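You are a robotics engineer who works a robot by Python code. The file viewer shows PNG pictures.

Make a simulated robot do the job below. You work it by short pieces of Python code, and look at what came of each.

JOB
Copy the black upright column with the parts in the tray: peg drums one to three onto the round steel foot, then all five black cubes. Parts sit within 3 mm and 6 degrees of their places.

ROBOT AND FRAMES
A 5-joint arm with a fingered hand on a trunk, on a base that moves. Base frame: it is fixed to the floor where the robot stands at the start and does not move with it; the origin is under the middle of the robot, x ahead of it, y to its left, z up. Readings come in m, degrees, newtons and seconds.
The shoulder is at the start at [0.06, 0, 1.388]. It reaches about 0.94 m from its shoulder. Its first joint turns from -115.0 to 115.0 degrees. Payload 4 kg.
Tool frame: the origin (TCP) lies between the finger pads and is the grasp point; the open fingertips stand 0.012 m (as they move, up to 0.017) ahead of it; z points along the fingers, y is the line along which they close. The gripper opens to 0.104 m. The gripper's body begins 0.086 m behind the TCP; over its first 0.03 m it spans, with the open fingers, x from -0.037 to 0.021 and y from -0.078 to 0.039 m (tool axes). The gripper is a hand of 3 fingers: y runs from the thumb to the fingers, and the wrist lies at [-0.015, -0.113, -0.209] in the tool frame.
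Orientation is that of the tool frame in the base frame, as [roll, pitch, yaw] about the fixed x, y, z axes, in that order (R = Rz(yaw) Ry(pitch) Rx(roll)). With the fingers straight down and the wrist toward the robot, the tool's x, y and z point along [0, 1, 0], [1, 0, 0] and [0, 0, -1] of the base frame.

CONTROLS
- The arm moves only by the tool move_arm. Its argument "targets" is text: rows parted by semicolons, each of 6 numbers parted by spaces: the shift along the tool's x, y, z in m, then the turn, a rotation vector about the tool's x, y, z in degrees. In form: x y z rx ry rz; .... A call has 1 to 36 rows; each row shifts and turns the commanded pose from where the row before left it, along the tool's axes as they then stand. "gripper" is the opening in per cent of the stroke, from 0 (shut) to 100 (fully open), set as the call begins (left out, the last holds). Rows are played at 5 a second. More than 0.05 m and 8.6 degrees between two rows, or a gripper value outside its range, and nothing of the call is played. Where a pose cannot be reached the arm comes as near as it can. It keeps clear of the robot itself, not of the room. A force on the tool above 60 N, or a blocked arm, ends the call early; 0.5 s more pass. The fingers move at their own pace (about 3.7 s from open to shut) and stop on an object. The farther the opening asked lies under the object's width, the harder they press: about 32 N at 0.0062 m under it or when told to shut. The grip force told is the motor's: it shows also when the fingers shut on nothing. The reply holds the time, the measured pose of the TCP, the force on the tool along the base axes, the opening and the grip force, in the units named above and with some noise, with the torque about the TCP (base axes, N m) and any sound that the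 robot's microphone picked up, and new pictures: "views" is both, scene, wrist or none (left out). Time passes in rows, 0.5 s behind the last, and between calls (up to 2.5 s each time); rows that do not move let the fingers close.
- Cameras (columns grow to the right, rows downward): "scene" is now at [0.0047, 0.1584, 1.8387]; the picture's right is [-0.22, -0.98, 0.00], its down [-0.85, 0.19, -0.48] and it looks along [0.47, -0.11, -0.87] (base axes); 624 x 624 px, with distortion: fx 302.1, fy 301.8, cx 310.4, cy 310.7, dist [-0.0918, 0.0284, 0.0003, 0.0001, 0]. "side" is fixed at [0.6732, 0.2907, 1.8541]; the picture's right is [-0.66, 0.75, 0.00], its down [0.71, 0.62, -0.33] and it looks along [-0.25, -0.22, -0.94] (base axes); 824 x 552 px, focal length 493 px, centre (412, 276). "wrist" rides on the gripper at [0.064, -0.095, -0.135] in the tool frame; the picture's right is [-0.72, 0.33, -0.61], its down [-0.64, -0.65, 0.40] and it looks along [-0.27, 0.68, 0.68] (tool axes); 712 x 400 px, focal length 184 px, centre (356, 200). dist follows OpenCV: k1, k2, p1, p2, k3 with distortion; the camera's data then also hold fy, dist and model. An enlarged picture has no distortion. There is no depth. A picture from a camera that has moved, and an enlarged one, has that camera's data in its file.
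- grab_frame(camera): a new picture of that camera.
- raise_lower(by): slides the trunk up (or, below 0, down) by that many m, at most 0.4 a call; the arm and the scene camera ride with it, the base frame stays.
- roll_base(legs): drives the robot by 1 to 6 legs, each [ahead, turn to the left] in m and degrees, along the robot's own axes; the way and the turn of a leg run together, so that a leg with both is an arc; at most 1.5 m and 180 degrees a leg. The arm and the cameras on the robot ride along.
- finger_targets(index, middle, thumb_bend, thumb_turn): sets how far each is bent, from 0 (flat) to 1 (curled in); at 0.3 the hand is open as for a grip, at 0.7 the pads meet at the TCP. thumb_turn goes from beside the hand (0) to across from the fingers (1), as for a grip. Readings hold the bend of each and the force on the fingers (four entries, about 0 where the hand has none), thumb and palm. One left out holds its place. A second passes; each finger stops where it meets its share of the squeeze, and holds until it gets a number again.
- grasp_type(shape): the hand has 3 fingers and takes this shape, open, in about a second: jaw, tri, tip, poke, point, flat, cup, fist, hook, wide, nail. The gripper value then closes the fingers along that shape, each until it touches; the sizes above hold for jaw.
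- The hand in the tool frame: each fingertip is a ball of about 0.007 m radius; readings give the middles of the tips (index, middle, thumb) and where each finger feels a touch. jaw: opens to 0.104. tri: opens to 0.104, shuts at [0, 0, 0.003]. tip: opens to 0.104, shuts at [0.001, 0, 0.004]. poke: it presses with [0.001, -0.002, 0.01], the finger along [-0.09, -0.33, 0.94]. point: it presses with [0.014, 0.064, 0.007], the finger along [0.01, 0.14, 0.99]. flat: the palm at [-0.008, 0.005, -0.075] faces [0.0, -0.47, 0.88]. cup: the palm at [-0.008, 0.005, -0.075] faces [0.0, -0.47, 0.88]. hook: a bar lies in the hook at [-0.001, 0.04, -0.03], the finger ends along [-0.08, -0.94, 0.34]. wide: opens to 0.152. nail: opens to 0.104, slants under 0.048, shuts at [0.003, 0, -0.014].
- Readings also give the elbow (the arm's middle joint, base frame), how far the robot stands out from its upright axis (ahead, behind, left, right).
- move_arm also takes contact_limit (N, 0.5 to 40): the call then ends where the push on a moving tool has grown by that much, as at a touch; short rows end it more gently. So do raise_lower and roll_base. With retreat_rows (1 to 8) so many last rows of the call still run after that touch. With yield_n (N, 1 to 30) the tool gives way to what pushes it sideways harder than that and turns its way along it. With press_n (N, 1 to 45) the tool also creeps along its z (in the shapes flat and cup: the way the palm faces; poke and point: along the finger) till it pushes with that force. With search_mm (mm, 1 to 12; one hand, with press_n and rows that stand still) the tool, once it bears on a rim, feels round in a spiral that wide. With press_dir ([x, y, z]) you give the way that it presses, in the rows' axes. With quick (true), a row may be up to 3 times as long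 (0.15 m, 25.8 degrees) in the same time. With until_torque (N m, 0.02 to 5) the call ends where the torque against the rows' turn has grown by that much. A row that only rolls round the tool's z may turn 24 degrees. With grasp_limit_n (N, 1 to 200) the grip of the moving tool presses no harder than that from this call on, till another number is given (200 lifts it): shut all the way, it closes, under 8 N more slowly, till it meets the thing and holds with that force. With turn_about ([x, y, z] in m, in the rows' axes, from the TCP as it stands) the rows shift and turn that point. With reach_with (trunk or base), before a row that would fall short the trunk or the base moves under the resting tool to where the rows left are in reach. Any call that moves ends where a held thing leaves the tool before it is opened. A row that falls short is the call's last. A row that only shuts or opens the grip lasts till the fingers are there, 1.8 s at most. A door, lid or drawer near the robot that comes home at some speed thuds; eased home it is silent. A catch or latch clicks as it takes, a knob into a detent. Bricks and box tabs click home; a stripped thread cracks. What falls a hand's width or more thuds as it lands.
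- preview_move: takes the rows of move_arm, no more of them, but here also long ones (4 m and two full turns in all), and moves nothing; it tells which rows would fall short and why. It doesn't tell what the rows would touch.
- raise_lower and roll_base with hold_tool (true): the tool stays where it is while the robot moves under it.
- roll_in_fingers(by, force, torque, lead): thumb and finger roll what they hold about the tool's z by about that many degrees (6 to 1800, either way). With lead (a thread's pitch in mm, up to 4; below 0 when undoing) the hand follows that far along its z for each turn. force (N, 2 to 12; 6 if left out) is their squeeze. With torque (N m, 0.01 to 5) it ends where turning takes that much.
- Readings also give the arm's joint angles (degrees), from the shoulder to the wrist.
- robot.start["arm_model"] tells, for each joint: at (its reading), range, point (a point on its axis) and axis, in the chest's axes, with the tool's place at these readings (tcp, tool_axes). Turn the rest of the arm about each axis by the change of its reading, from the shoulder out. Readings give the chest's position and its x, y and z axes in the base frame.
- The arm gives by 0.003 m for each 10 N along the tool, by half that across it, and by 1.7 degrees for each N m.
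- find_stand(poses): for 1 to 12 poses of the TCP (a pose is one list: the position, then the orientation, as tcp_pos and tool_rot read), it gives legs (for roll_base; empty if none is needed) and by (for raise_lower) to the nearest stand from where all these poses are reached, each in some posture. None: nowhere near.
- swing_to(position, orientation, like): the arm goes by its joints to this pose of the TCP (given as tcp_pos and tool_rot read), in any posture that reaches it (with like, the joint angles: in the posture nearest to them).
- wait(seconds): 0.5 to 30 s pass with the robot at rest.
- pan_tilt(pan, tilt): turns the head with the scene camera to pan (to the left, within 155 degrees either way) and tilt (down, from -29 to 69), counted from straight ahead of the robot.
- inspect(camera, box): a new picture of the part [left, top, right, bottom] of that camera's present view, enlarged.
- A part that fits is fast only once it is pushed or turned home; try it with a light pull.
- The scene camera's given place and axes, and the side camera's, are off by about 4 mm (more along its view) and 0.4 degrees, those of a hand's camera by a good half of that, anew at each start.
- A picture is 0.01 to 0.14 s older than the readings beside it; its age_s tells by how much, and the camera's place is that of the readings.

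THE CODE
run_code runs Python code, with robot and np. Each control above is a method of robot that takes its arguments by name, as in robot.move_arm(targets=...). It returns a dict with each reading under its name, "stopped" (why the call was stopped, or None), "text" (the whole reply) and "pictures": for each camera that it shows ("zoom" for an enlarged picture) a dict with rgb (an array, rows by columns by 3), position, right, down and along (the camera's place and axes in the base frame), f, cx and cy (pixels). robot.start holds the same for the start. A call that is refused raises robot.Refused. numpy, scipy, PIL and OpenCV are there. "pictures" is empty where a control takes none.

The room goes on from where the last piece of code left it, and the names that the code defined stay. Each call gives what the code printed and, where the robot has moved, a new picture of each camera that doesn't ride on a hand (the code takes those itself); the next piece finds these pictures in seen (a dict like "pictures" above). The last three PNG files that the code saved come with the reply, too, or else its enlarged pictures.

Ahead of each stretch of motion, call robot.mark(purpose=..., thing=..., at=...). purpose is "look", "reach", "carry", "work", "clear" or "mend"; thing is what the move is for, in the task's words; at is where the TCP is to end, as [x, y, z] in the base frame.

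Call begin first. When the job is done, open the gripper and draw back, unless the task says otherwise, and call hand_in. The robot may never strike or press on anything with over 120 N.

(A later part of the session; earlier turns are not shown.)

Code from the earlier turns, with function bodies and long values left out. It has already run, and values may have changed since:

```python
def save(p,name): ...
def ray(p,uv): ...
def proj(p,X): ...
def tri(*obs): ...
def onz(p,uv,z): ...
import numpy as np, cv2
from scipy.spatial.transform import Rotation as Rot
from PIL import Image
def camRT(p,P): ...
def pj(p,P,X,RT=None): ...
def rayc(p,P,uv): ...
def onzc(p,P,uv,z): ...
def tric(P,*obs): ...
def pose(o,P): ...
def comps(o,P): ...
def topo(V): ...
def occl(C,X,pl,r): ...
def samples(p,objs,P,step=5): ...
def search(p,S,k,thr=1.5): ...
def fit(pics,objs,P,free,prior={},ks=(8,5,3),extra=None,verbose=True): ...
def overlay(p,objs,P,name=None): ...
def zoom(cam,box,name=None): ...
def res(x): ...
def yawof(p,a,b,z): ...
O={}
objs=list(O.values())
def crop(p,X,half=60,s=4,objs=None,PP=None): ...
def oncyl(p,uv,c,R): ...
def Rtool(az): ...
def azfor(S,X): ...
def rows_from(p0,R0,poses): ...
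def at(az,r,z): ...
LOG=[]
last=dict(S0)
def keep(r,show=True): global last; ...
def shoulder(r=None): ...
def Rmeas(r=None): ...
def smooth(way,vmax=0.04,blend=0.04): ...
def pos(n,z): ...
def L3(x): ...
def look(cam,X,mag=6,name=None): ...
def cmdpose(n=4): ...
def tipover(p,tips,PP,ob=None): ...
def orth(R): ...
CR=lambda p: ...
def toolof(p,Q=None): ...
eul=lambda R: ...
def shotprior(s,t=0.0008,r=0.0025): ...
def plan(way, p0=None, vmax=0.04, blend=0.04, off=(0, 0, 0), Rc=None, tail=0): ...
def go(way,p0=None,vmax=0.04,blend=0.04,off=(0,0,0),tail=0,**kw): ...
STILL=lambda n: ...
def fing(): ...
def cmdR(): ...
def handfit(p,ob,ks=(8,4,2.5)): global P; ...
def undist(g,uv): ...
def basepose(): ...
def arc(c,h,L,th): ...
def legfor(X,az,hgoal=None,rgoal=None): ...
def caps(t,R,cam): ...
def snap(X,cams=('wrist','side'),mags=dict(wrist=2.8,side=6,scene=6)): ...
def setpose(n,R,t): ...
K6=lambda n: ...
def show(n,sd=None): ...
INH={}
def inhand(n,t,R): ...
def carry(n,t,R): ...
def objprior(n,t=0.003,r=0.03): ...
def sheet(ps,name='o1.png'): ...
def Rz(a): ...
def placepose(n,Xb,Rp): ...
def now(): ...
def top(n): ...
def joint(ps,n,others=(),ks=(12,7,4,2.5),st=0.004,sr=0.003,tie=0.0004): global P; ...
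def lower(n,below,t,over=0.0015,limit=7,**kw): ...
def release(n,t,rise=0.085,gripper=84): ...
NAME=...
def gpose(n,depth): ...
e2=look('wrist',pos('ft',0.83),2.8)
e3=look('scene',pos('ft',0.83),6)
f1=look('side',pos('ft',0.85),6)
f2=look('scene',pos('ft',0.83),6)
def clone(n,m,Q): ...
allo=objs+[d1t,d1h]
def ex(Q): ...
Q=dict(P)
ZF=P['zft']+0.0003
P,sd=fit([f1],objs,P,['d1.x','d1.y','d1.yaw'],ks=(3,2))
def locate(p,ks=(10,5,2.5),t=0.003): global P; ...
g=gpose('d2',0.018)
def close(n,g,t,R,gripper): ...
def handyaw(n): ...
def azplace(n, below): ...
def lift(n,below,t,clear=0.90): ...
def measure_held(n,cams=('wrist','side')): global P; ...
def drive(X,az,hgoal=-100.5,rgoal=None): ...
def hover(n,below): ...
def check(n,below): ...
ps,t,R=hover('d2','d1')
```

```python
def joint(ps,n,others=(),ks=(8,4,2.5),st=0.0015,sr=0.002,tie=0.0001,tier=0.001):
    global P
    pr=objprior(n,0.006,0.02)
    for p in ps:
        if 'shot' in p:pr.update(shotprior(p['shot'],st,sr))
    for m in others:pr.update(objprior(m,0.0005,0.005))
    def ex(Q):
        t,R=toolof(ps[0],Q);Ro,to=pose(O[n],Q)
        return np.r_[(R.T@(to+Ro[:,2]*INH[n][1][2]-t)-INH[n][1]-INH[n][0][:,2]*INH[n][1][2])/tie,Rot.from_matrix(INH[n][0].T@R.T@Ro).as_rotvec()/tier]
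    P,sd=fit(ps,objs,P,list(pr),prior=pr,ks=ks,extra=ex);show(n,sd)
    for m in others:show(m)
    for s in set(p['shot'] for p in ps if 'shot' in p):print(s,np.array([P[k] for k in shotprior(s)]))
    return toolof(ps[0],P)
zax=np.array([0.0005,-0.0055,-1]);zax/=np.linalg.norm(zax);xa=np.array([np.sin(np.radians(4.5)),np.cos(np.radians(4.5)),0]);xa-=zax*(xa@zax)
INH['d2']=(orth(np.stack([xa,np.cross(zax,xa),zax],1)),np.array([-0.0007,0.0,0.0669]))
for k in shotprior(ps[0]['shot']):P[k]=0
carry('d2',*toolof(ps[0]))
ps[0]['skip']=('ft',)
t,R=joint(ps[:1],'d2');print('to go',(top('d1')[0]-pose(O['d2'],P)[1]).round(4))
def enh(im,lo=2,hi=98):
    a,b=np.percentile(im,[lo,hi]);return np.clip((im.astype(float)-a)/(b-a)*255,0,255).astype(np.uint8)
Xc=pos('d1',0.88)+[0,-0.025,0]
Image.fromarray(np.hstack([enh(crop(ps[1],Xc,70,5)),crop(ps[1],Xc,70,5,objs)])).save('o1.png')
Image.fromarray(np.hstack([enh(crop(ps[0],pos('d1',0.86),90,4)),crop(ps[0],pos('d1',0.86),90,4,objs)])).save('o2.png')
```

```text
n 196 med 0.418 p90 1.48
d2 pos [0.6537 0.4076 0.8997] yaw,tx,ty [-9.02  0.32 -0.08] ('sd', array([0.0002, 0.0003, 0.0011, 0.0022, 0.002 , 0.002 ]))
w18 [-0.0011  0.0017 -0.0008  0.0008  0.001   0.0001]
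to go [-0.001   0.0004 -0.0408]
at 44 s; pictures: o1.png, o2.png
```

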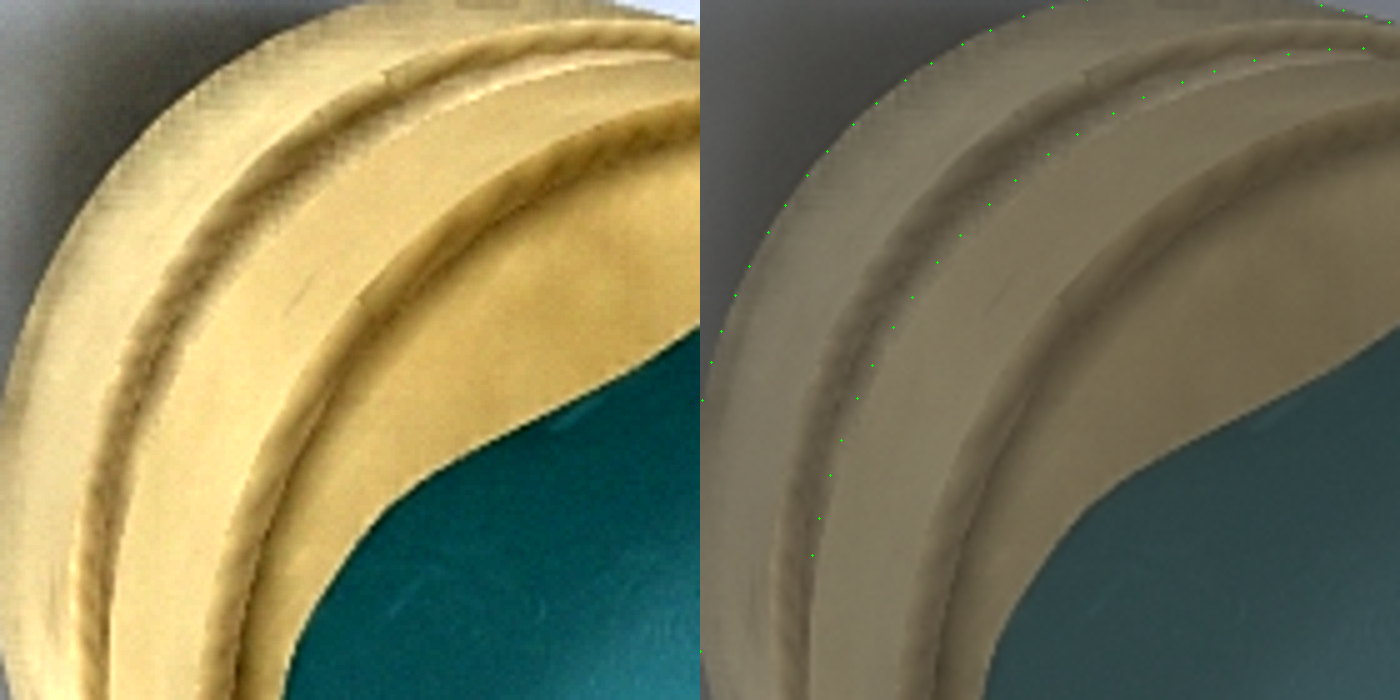

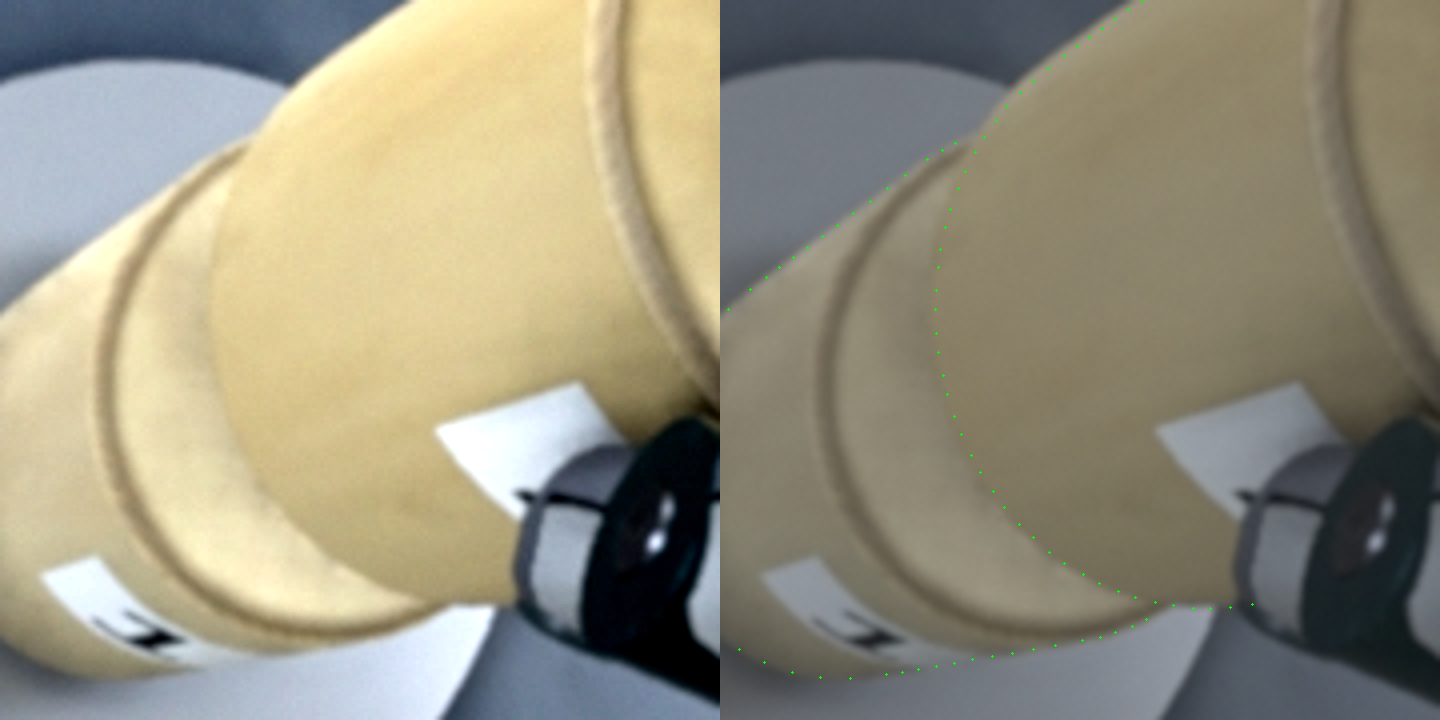

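```python
P['d2.y']+=0.0003
def insert(n,below,t,over=0.0035,limit=8):
    z0=t[2]+top(below)[0][2]-P[n+'.z']
    lower(n,below,t,over=over,limit=limit);fing()
    tn,Rn=now();print('hand above seat by',round(tn[2]-z0,4),round(last['tcp_pos'][2]-z0,4))
    ps=snap(np.array(last['tcp_pos'])-[0,0,0.06],('wrist','side','scene'),dict(wrist=2.2,side=6,scene=6));carry(n,*toolof(ps[0]));ps[0]['skip']=('ft',)
    t,R=joint(ps[:1],n,tie=0.0005,tier=0.01);inhand(n,t,R);print('to go',(top(below)[0]-pose(O[n],P)[1]).round(4))
    sheet(ps[:2]);Image.fromarray(np.hstack([np.pad(ps[0]['rgb'],((0,224),(0,0),(0,0))),ps[2]['rgb']]).astype(np.uint8)).save('o2.png');return ps,t,R
ps,t,R=insert('d2','d1',t)
```

```text
shift [-0.001   0.0001 -0.0408]
t 46.7 stop None tcp [0.6522, 0.4061, 0.9264] [-180.0, -0.2, 76.5] F [0.5, -1.0, 5.9] T [-0.03, 0.02, 0.03] open 0.0609 17.3 J [-87.8, 69.7, 0.0, 97.0, 0.0, -23.7, 0.6] base [0.1113, 0.5795, -100.8] chest [0.1123, 0.5772, 1.3882] {'touch': [[0.0049, 0.0335, 0.0041], [-0.0097, 0.0337, 0.0039], [-0.0001, -0.0339, 0.0024]], "joints allow a turn about the tool's z of": [0.0, 0.0]}
tips [[0.0066, 0.0395, 0.0034], [-0.0107, 0.0372, 0.004], [0.0005, -0.038, 0.0029]] ff [10.8, 7.0, 0.0, 0.1, 17.2, 0.1] bend [0.46, 0.46, 0.48, 1.0]
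hand above seat by 0.0005 0.0007
n 177 med 0.214 p90 0.51
d2 pos [0.6515 0.4091 0.8589] yaw,tx,ty [-8.69  0.46  0.45] ('sd', array([0.0003, 0.0003, 0.0012, 0.0068, 0.003 , 0.0031]))
w19 [ 0.      0.0009 -0.001   0.0008 -0.0001  0.0001]
in hand: bottom [-0.0003 -0.0013  0.0664] axis [-0.0001  0.0083 -1.    ] yaw 4.78
to go [ 0.0012 -0.0011  0.    ]
at 47 s; pictures: scene, side, o1.png, o2.png
```

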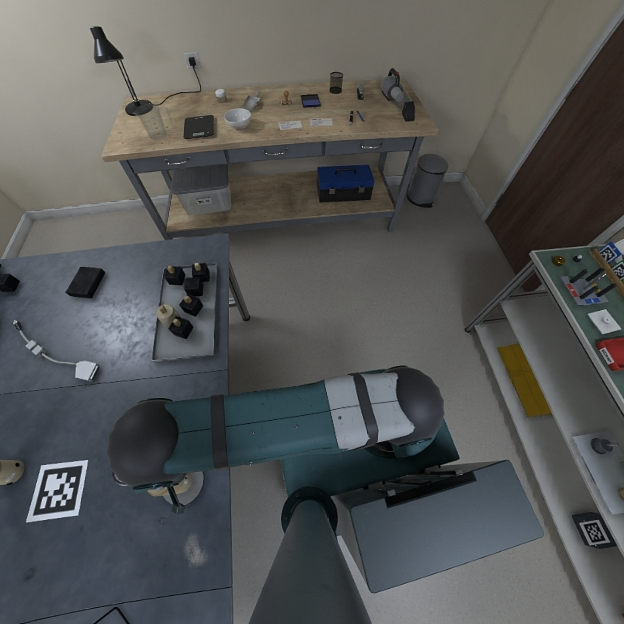

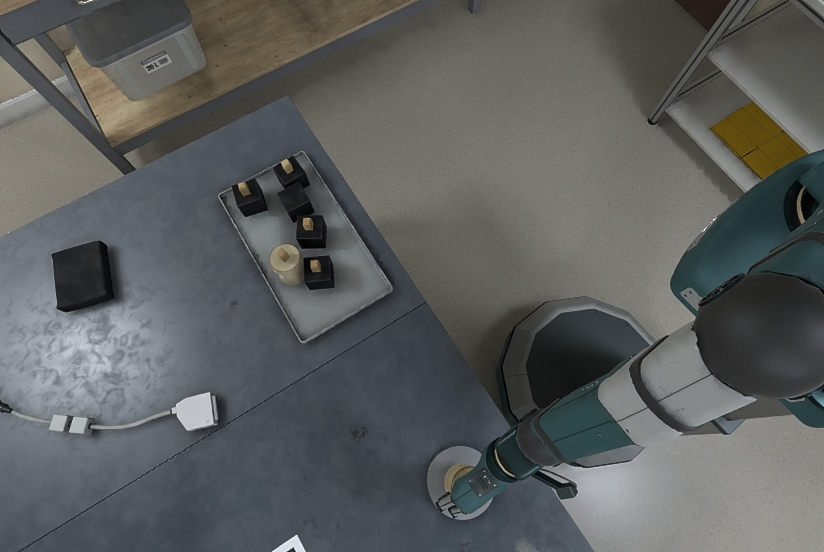

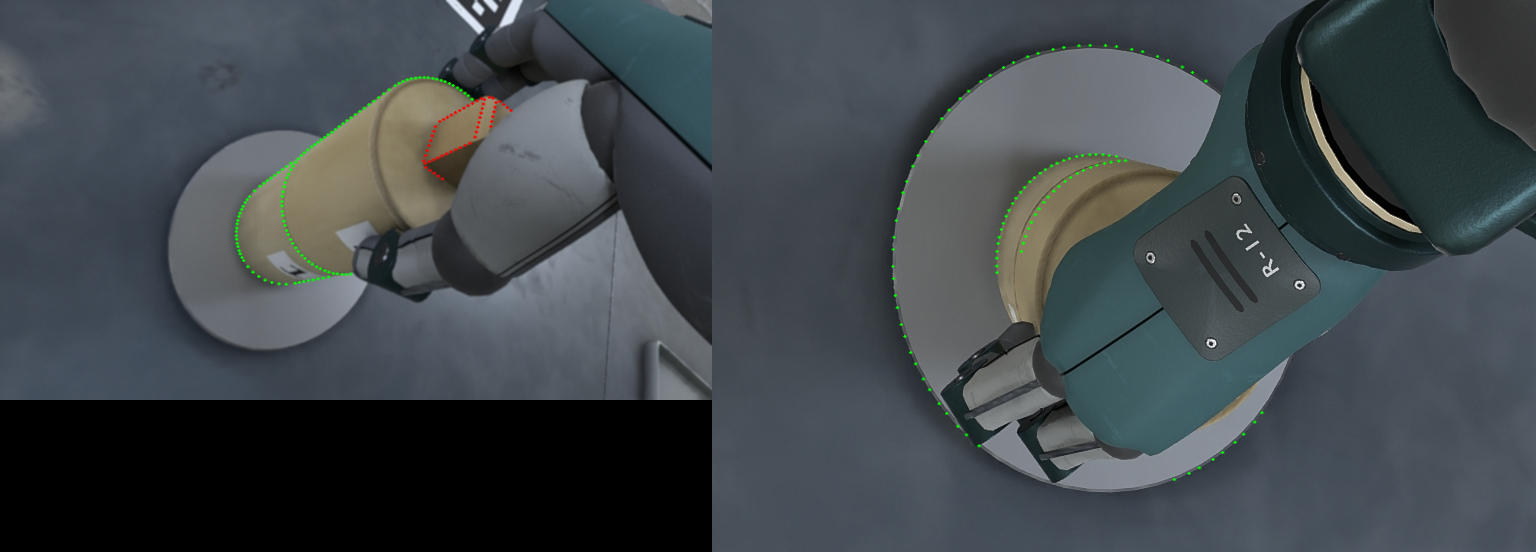

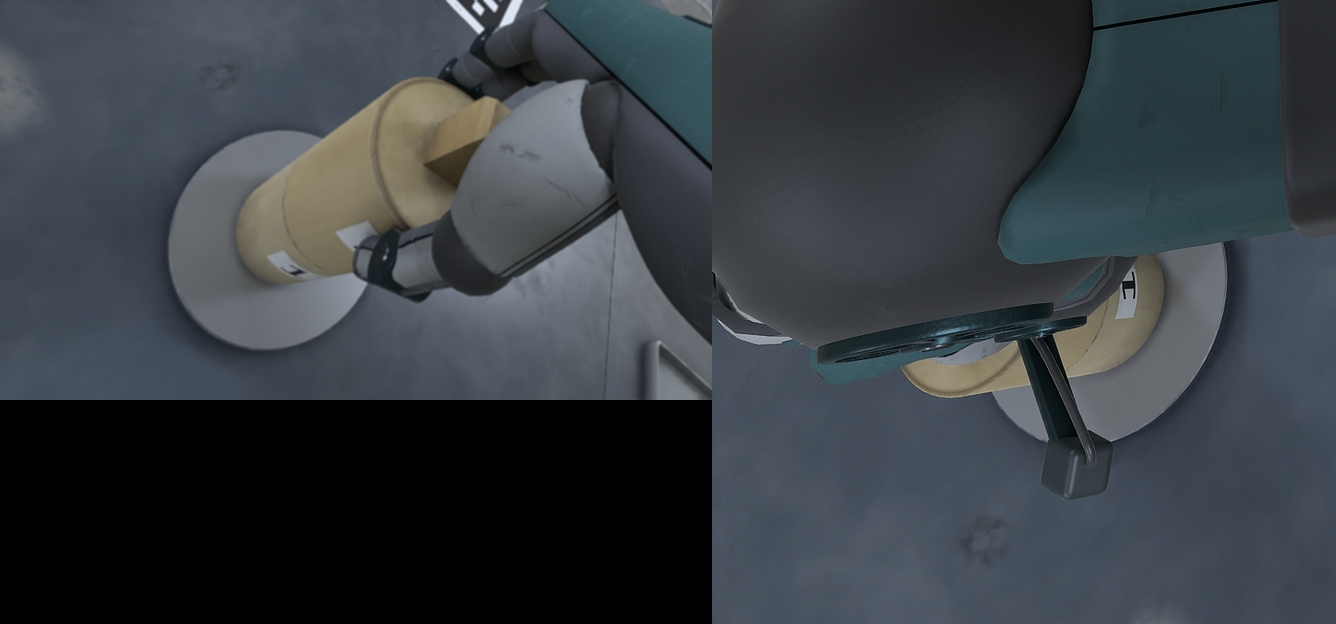

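```python
def after(n,below,e2):
    global P
    R0,t0_=pose(O[below],P);setpose(n,R0,top(below)[0])
    f1=look('side',top(n)[0]-[0,0,0.04],5);e2['skip']=('ft',)
    P,sd=fit([f1],objs,P,[n+'.x',n+'.y',n+'.yaw'],ks=(7,4,2.5));show(n)
    pr=shotprior(e2['shot'],0.0012,0.002);pr.update(objprior(n,0.003,0.02))
    Q,sd=fit([f1,e2],objs,P,list(pr),prior=pr,ks=(7,4,2.5))
    print('free fit: off seat',(pose(O[n],Q)[1]-top(below)[0]).round(4),'sd z',round(sd[n+'.z'],4),'yaw,tilt',np.degrees([Q[n+'.'+a] for a in('yaw','tx','ty')]).round(2))
    Image.fromarray(np.hstack([overlay(f1,objs,P),np.pad(overlay(e2,objs,Q),((0,152),(0,0),(0,0)))])).save('o2.png');return f1
def fetch(n,below,t,nxt,az,depth,gripper,hgoal=-100.5):
    release(n,t,0.085,gripper=max(gripper,84 if n[0]=='d' else 75))
    assert last['stopped'] is None and last['finger_force']<2
    e2=look('wrist',top(n)[0]-[0,0,0.04],2.8);e2['caps']=caps(*toolof(e2),'wrist');e2['shot']='w%d'%len(LOG)
    robot.mark(purpose='reach',thing=NAME[nxt],at=L3(top(nxt)[0]-[0,0,depth]))
    drive(top(nxt)[0],az,hgoal)
    t,R=now();g=gpose(nxt,depth)
    return e2,t,g
e2,t,g=fetch('d2','d1',t,'d3',-6,0.018,84)
go([g+[0,0,0.07]],p0=t,vmax=0.035)
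f1=after('d2','d1',e2)
ps=snap(g,('wrist','side'),dict(wrist=2.4,side=6));t,R=locate(ps[0]);print('off',R.T@(g-t));sheet(ps)
```

```text
t 50.3 stop None tcp [0.6516, 0.4089, 1.0066] [-179.7, -0.4, 76.4] F [0.4, 0.0, 0.5] T [0.0, -0.01, 0.01] open 0.0891 0.0 J [-87.9, 56.9, 0.0, 105.3, 0.0, -19.0, 0.7] base [0.1113, 0.5795, -100.8] chest [0.1129, 0.5781, 1.3886] {"joints allow a turn about the tool's z of": [0.0, 0.0]}
leg [0.6663 0.3245] ends (array([-0.0104, -0.0767]), np.float64(-100.5), np.float64(0.5805000967062824)) J1 94.5
t 53.9 stop None tcp [0.5308, -0.2485, 1.0049] [-179.7, -0.5, 77.1] F [-0.3, -0.8, -0.4] T [0.05, 0.0, 0.02] open 0.0891 0.1 J [-87.9, 57.0, 0.0, 105.3, 0.0, -19.0, 0.7] base [-0.0097, -0.0874, -100.0] chest [-0.0096, -0.0861, 1.3888] {}
went 1.021788231500082 stand (array([-0.0096, -0.0861]), np.float64(-100.17160666893501)) az -5.08 wanted -6 r 0.579
t 56.1 stop None tcp [0.556, -0.1793, 0.9034] [-179.8, -0.1, 84.8] F [0.0, 0.6, 0.8] T [0.01, 0.02, 0.0] open 0.0891 0.1 J [-95.1, 74.1, 0.0, 90.8, 0.0, -21.8, 0.1] base [-0.008, -0.0827, -100.1] chest [-0.0101, -0.0841, 1.3875] {"joints allow a turn about the tool's z of": [0.0, 0.0]}
n 356 med 0.38 p90 1.21
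d2 pos [0.6524 0.4079 0.8589] yaw,tx,ty [-9.51  0.    0.  ] 
n 618 med 0.251 p90 0.9
free fit: off seat [-0.0003 -0.0001 -0.0019] sd z 0.0006 yaw,tilt [-9.35 -0.24  0.02]
n 421 med 0.212 p90 0.64
w22 [ 0.0001 -0.0002 -0.0009  0.0028 -0.0001  0.0012]
off [-0.0015  0.0001  0.0701]
at 56 s; pictures: scene, side, o2.png, o1.png
```

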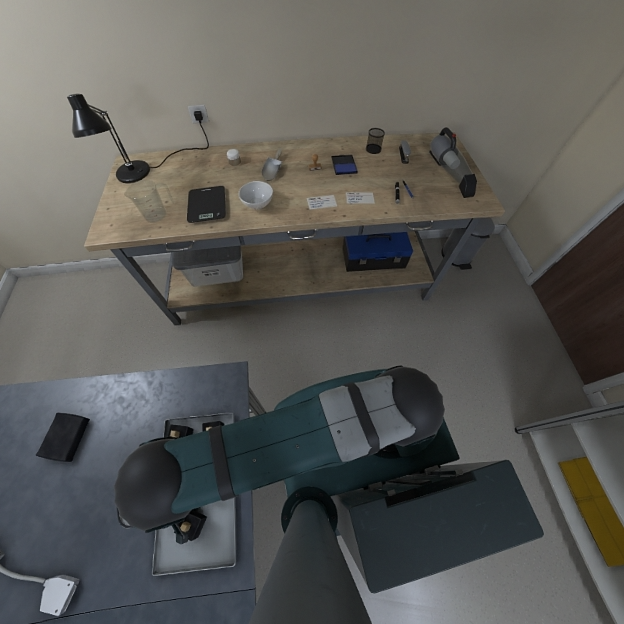

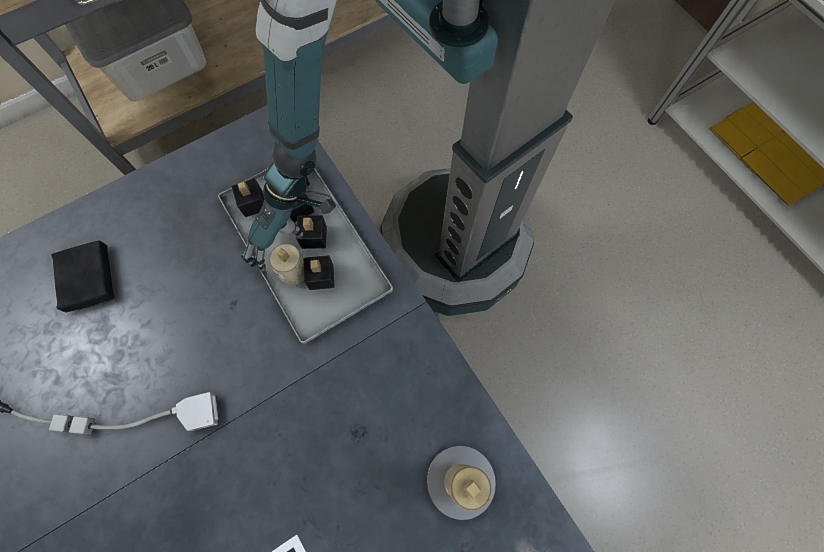

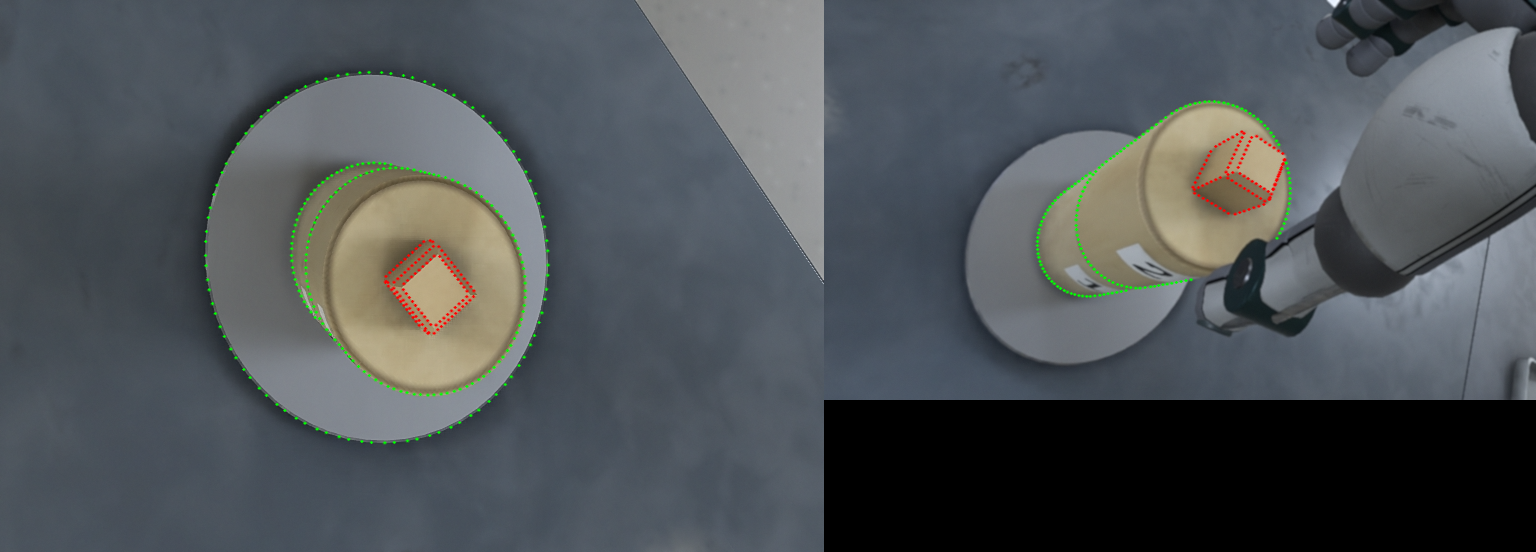

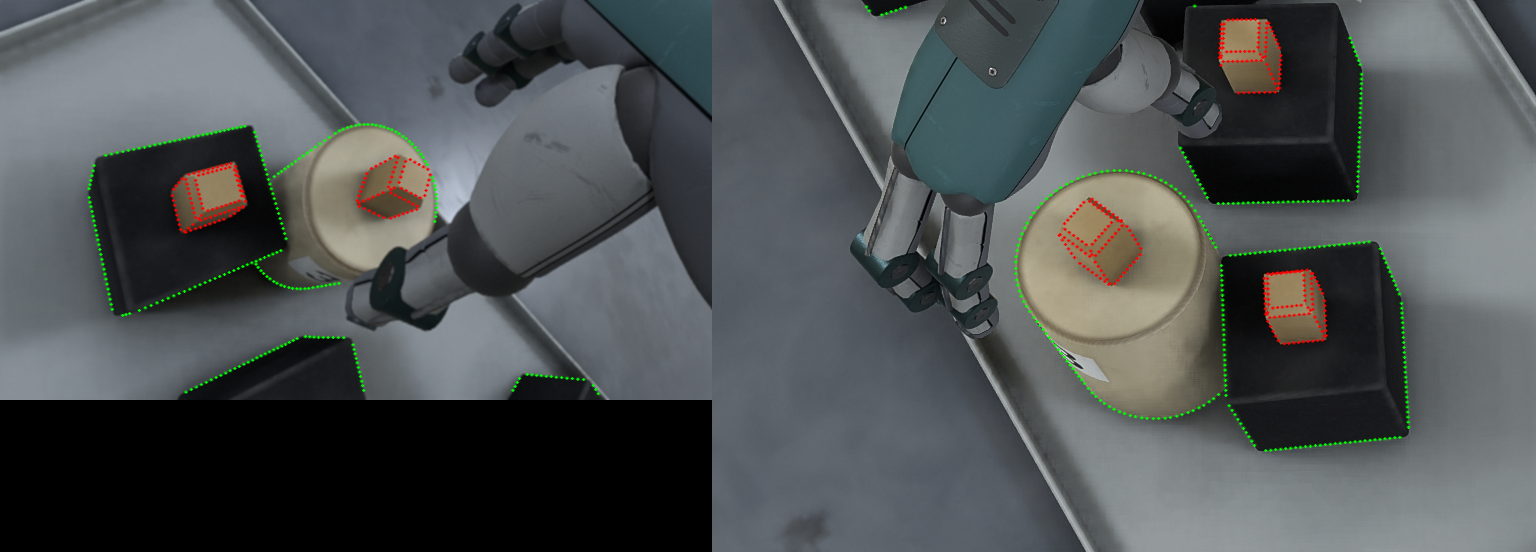

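```python
P['dh']=0.0851;P['d2.z']=top('d1')[0][2]
def descend(n,g,t):
    robot.mark(purpose='reach',thing=NAME[n],at=L3(g))
    go([g+[0,0,0.04],g-[0,0,0.0007]],p0=t,vmax=0.022,blend=0.015,off=None)
    assert last['stopped'] is None and abs(last['ft_force'][2])<4
    ps=snap(g,('wrist',),dict(wrist=2.4));t,R=locate(ps[0]);print('off',R.T@(g-t));return t,R
def lift(n,below,t,clear=0.90,away=(0,0),hgoal=-100.5):
    Xb=top(below)[0];X=Xb+[0,0,INH[n][1][2]+0.032+0.03]
    robot.mark(purpose='carry',thing=NAME[n],at=L3(Xb+[0,0,INH[n][1][2]]))
    lg=legfor(X,azplace(n,below),hgoal=hgoal);c,h=basepose();c1,h1=arc(c,h,*lg)
    Xc=np.r_[c,0]+Rz(np.radians(h-h1))@(X-np.r_[c1,0]);zc=clear+INH[n][1][2];Xc[2]=max(Xc[2],zc)
    print('carry pose',Xc)
    go([[t[0]+away[0],t[1]+away[1],zc],Xc],p0=t,vmax=0.04,blend=0.04,off=None);fing()
    assert last['stopped'] is None and last['finger_force']>10
t,R=descend('d3',g,t)
t,R=close('d3',g,t,R,55);I0=INH['d3']
assert last['finger_force']>12 and last['opening']>0.058
lift('d3','d2',t,clear=0.89,away=(0.008,-0.005))
ps,t,R=measure_held('d3');sheet(ps)
```

```text
t 57.4 stop None tcp [0.5571, -0.1803, 0.8307] [-179.8, 0.0, 84.9] F [-0.2, 0.6, -0.4] T [0.02, -0.01, -0.04] open 0.0891 0.0 J [-95.0, 86.0, 0.0, 79.4, 0.0, -22.2, 0.0] base [-0.008, -0.0827, -100.1] chest [-0.0101, -0.0841, 1.3875] {"joints allow a turn about the tool's z of": [0.0, 0.0]}
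n 359 med 0.234 p90 0.66
w23 [ 0.0002 -0.0012  0.      0.0006  0.0002 -0.0002]
off [ 0.     -0.0014 -0.0019]
t 58.7 stop None tcp [0.5567, -0.1806, 0.8327] [-179.9, 0.0, 84.9] F [0.2, -1.1, 0.9] T [-0.02, -0.09, 0.0] open 0.0627 19.4 J [-95.0, 85.6, 0.0, 80.1, 0.0, -22.6, -0.1] base [-0.008, -0.0827, -100.1] chest [-0.0099, -0.0841, 1.3875] {'mean force': [-0.14, -0.11, -0.01], 'touch': [[0.0053, 0.0347, 0.0038], [-0.0096, 0.0335, 0.0037], [0.0005, -0.0337, 0.0027]], "joints allow a turn about the tool's z of": [0.0, 0.0]}
tips [[0.0061, 0.0388, 0.0039], [-0.0109, 0.0396, 0.0038], [-0.0004, -0.0389, 0.0026]] ff [12.3, 6.7, 0.1, 0.1, 18.7, 0.1] bend [0.45, 0.46, 0.46, 0.99]
n 387 med 0.216 p90 0.68
w24 [ 0.001  -0.0001 -0.0002  0.0009  0.0005  0.0003]
in hand: bottom [-0.0007 -0.0002  0.0672] axis [ 0.0003 -0.0029 -1.    ] yaw 9.94
leg [-0.7367 -0.3228] ends (array([0.1223, 0.6407]), np.float64(-100.5), np.float64(0.5682815463193619)) J1 81.07879941359037
carry pose [ 0.5215 -0.3139  1.0729]
t 61.1 stop None tcp [0.519, -0.3139, 1.0716] [180.0, 0.1, 71.0] F [-0.9, 0.3, -1.8] T [-0.02, -0.02, 0.0] open 0.0612 19.7 J [-81.1, 47.3, 0.0, 109.0, 0.0, -13.4, -0.1] base [-0.008, -0.0827, -100.1] chest [-0.0099, -0.0841, 1.3875] {'touch': [[0.0045, 0.0349, 0.0043], [-0.0096, 0.0341, 0.0041], [0.0003, -0.0341, 0.0035]], "joints allow a turn about the tool's z of": [0.0, 0.0]}
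tips [[0.0061, 0.0388, 0.0039], [-0.0123, 0.0383, 0.0037], [-0.0004, -0.0389, 0.0026]] ff [12.2, 6.8, 0.0, 0.1, 18.9, 0.0] bend [0.46, 0.46, 0.48, 0.99]
n 697 med 0.242 p90 0.75
d3 pos [ 0.5192 -0.3124  1.0054] yaw,tx,ty [-9.76  0.96 -0.21] ('sd', array([0.0001, 0.0003, 0.0005, 0.0056, 0.0014, 0.0007]))
in hand: bottom [ 0.0006 -0.0006  0.0671] axis [-0.018   0.     -0.9998] yaw 9.29
at 61 s; pictures: scene, side, o1.png
```

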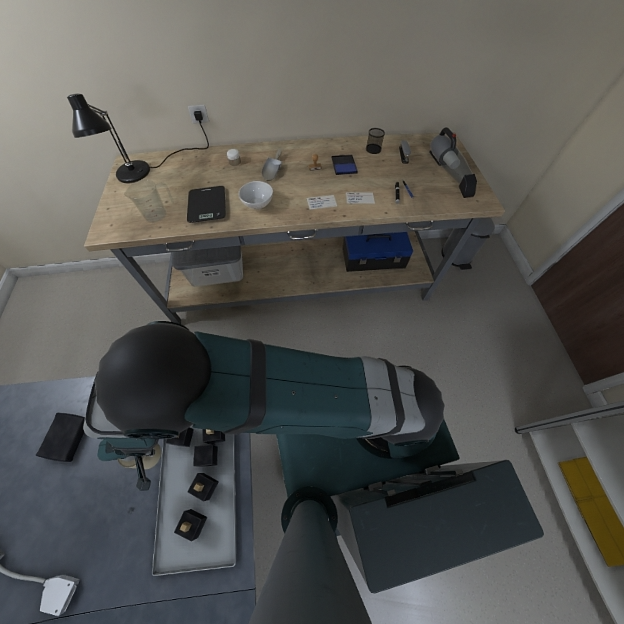

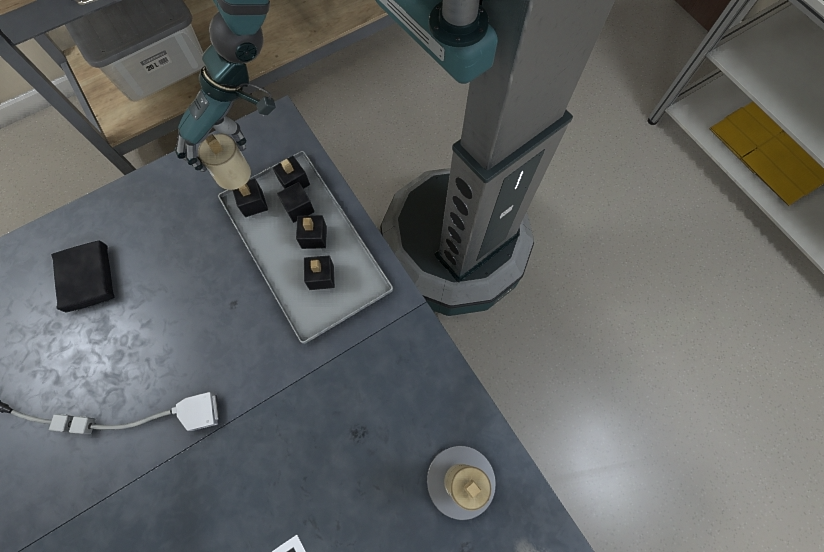

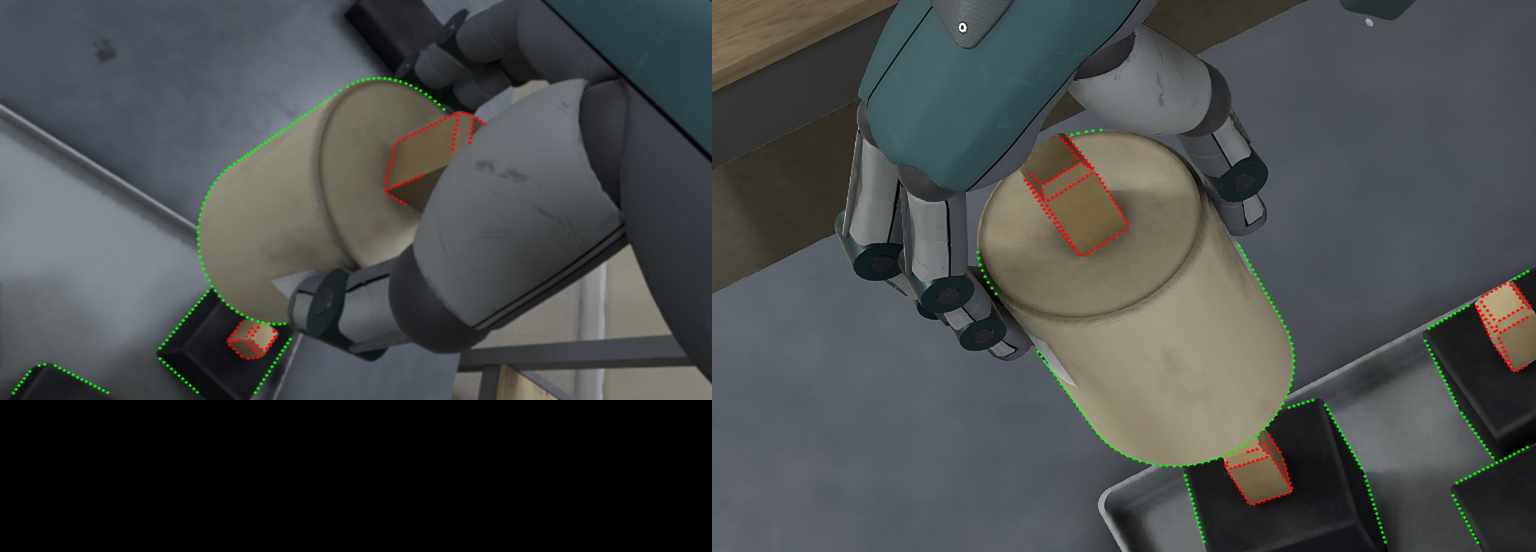

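```python
def check(n,below):
    ps=snap(np.array(last['tcp_pos'])-[0,0,0.05],('wrist','side','scene'),dict(wrist=2.6,side=6,scene=6));carry(n,*toolof(ps[0]));show(n);ps[0]['skip']=('ft',)
    for use in (ps[:1],ps[:2]):
        t,R=joint(use,n,tie=0.0003,tier=0.007,ks=(8,4,2.5) if len(use)==1 else (3.5,2.5));print('to go',(top(below)[0]-pose(O[n],P)[1]).round(4),'yaw diff',np.degrees(P[n+'.yaw']-P[below+'.yaw']).round(2))
    inhand(n,t,R)
    sheet(ps[:2]);Xc=top(below)[0]+[0,-0.022,0.02]
    Image.fromarray(np.hstack([enh(crop(ps[1],Xc,100,3)),crop(ps[1],Xc,100,3,objs),crop(ps[2],Xc,300,1,objs)])).save('o2.png');return ps,t,R
drive(top('d2')[0],azplace('d3','d2'))
ps,t,R=hover('d3','d2')
```

```text
leg [-0.7442 -0.3228] ends (array([0.1237, 0.6481]), np.float64(-100.5), np.float64(0.5693033527065917)) J1 80.33446043258768
t 65.1 stop None tcp [0.6511, 0.4001, 1.071] [-180.0, 0.0, 69.9] F [-0.1, -0.8, -2.1] T [0.02, -0.03, -0.01] open 0.0612 19.1 J [-81.0, 47.3, 0.0, 108.9, 0.0, -13.3, -0.1] base [0.1281, 0.6408, -101.1] chest [0.1272, 0.6396, 1.3885] {'touch': [[0.0049, 0.0349, 0.0035], [-0.01, 0.0336, 0.0037], [0.0008, -0.0343, 0.003]]}
went 0.9977944414034234 stand (array([0.1272, 0.6396]), np.float64(-101.2211645941987)) az -19.47 wanted -20.17 r 0.564
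wanted [-0.01 -1.03 -0.6 ] left over [ 0.   -0.37  0.28]
t 66.0 stop None tcp [0.652, 0.4088, 1.0524] [-180.0, 0.6, 71.3] F [-0.2, -0.1, -1.2] T [-0.01, -0.03, -0.01] open 0.0612 20.0 J [-81.9, 50.1, 0.0, 108.1, 0.0, -15.1, -0.8] base [0.1281, 0.6407, -101.1] chest [0.1263, 0.64, 1.3879] {'touch': [[0.0056, 0.0349, 0.0043], [-0.0101, 0.0338, 0.0036], [0.0006, -0.0337, 0.0031]], "joints allow a turn about the tool's z of": [0.0, 0.0]}
d3 pos [0.653  0.4105 0.9861] yaw,tx,ty [-9.38  0.56 -0.15] 
n 217 med 0.288 p90 0.71
d3 pos [0.6517 0.4109 0.9863] yaw,tx,ty [-9.3   0.75 -0.08] ('sd', array([0.0003, 0.0003, 0.0012, 0.0061, 0.0026, 0.0025]))
w27 [-0.0011 -0.0002  0.0004  0.0022  0.0014 -0.0002]
to go [ 0.0007 -0.003  -0.0426] yaw diff 0.21
n 373 med 0.277 p90 0.78
d3 pos [0.652  0.4109 0.986 ] yaw,tx,ty [-9.28  0.73 -0.05] ('sd', array([0.0002, 0.0001, 0.0009, 0.006 , 0.0025, 0.0025]))
w27 [-0.0006 -0.0001  0.0001  0.0017  0.0025 -0.0001]
to go [ 0.0004 -0.003  -0.0423] yaw diff 0.23
in hand: bottom [ 0.0007 -0.0005  0.067 ] axis [-0.0194 -0.0003 -0.9998] yaw 9.4
at 66 s; pictures: scene, side, o1.png, o2.png
```

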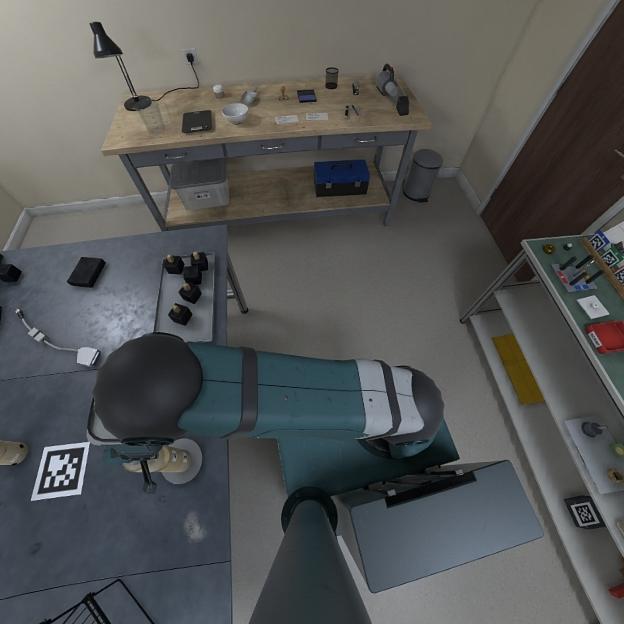

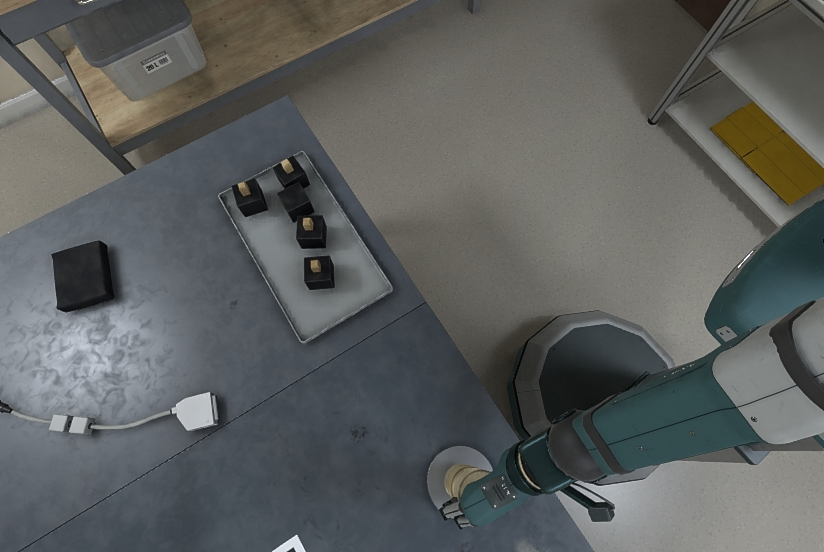

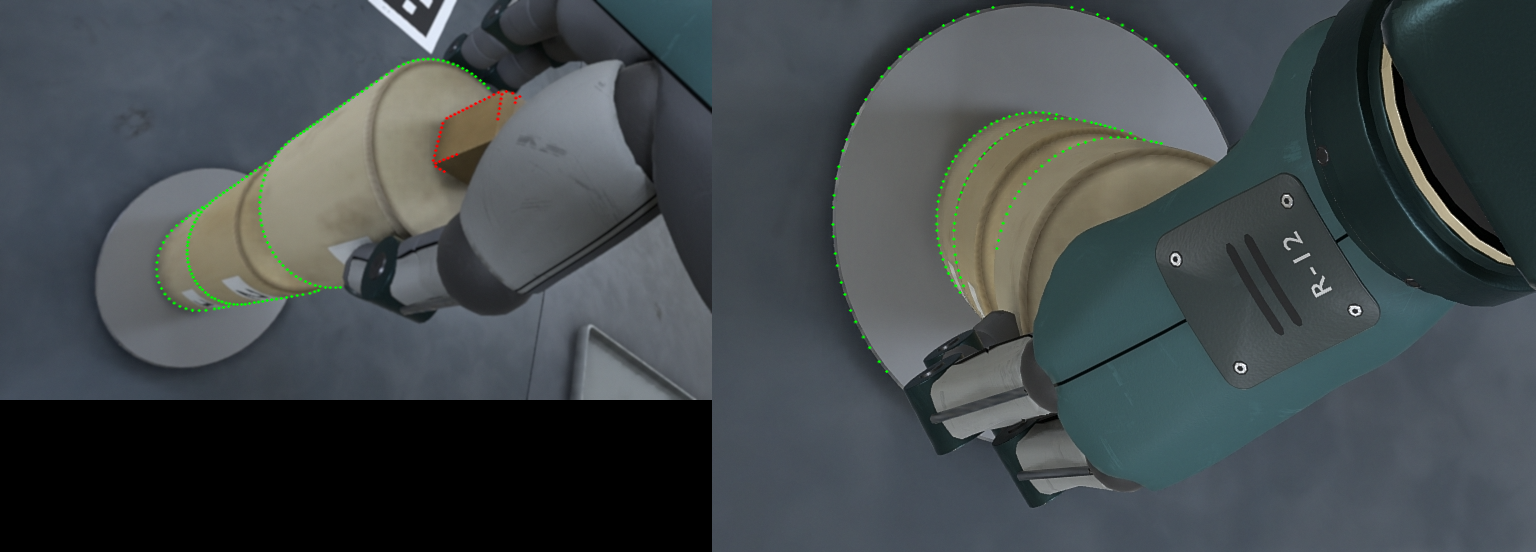

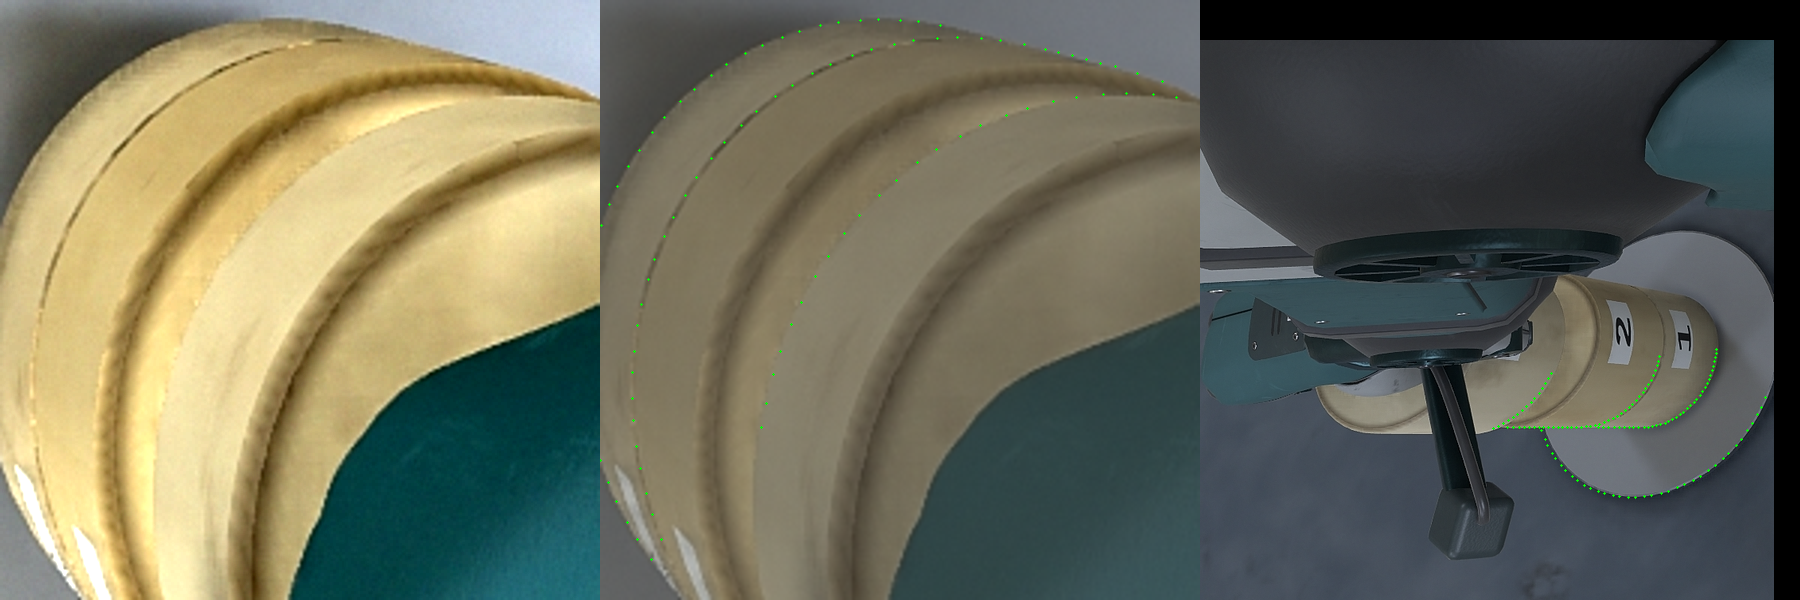

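```python
P['d3.y']-=0.0003
ps,t,R=insert('d3','d2',t)
```

```text
shift [ 0.0004 -0.0027 -0.0423]
t 69.1 stop stopped in row 12: the force on the tool changed by as much as was asked; the commanded pose now lies on the row's line, as far along as the tool got tcp [0.6541, 0.4059, 1.0112] [179.9, 0.5, 71.3] F [-0.9, 0.1, 1.8] T [0.05, 0.1, 0.01] open 0.0612 18.3 J [-81.7, 56.5, 0.0, 104.7, 0.0, -18.3, -0.9] base [0.1281, 0.6407, -101.1] chest [0.126, 0.6402, 1.3879] {'touch': [[0.0052, 0.0339, 0.0045], [-0.0096, 0.0329, 0.0025], [0.0013, -0.0357, 0.0033]], "joints allow a turn about the tool's z of": [0.0, 0.0], 'stopped in row 12': "the force on the tool changed by as much as was asked; the commanded pose now lies on the row's line, as far along as the tool got"}
tips [[0.0059, 0.0381, 0.004], [-0.0109, 0.0381, 0.0033], [0.0, -0.0398, 0.0031]] ff [11.7, 6.4, 0.1, 0.0, 18.9, 0.1] bend [0.46, 0.47, 0.47, 0.99]
hand above seat by 0.0027 0.0005
n 194 med 0.269 p90 0.75
d3 pos [0.6531 0.4074 0.9469] yaw,tx,ty [-9.17  0.29  0.04] ('sd', array([0.0003, 0.0003, 0.0012, 0.0077, 0.0031, 0.0029]))
w28 [-0.0001  0.0007  0.0006  0.0025  0.001   0.0001]
in hand: bottom [ 0.     -0.001   0.0669] axis [-0.0132 -0.0001 -0.9999] yaw 9.55
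to go [-0.0006  0.0005 -0.0032]
at 69 s; pictures: scene, side, o1.png, o2.png
```

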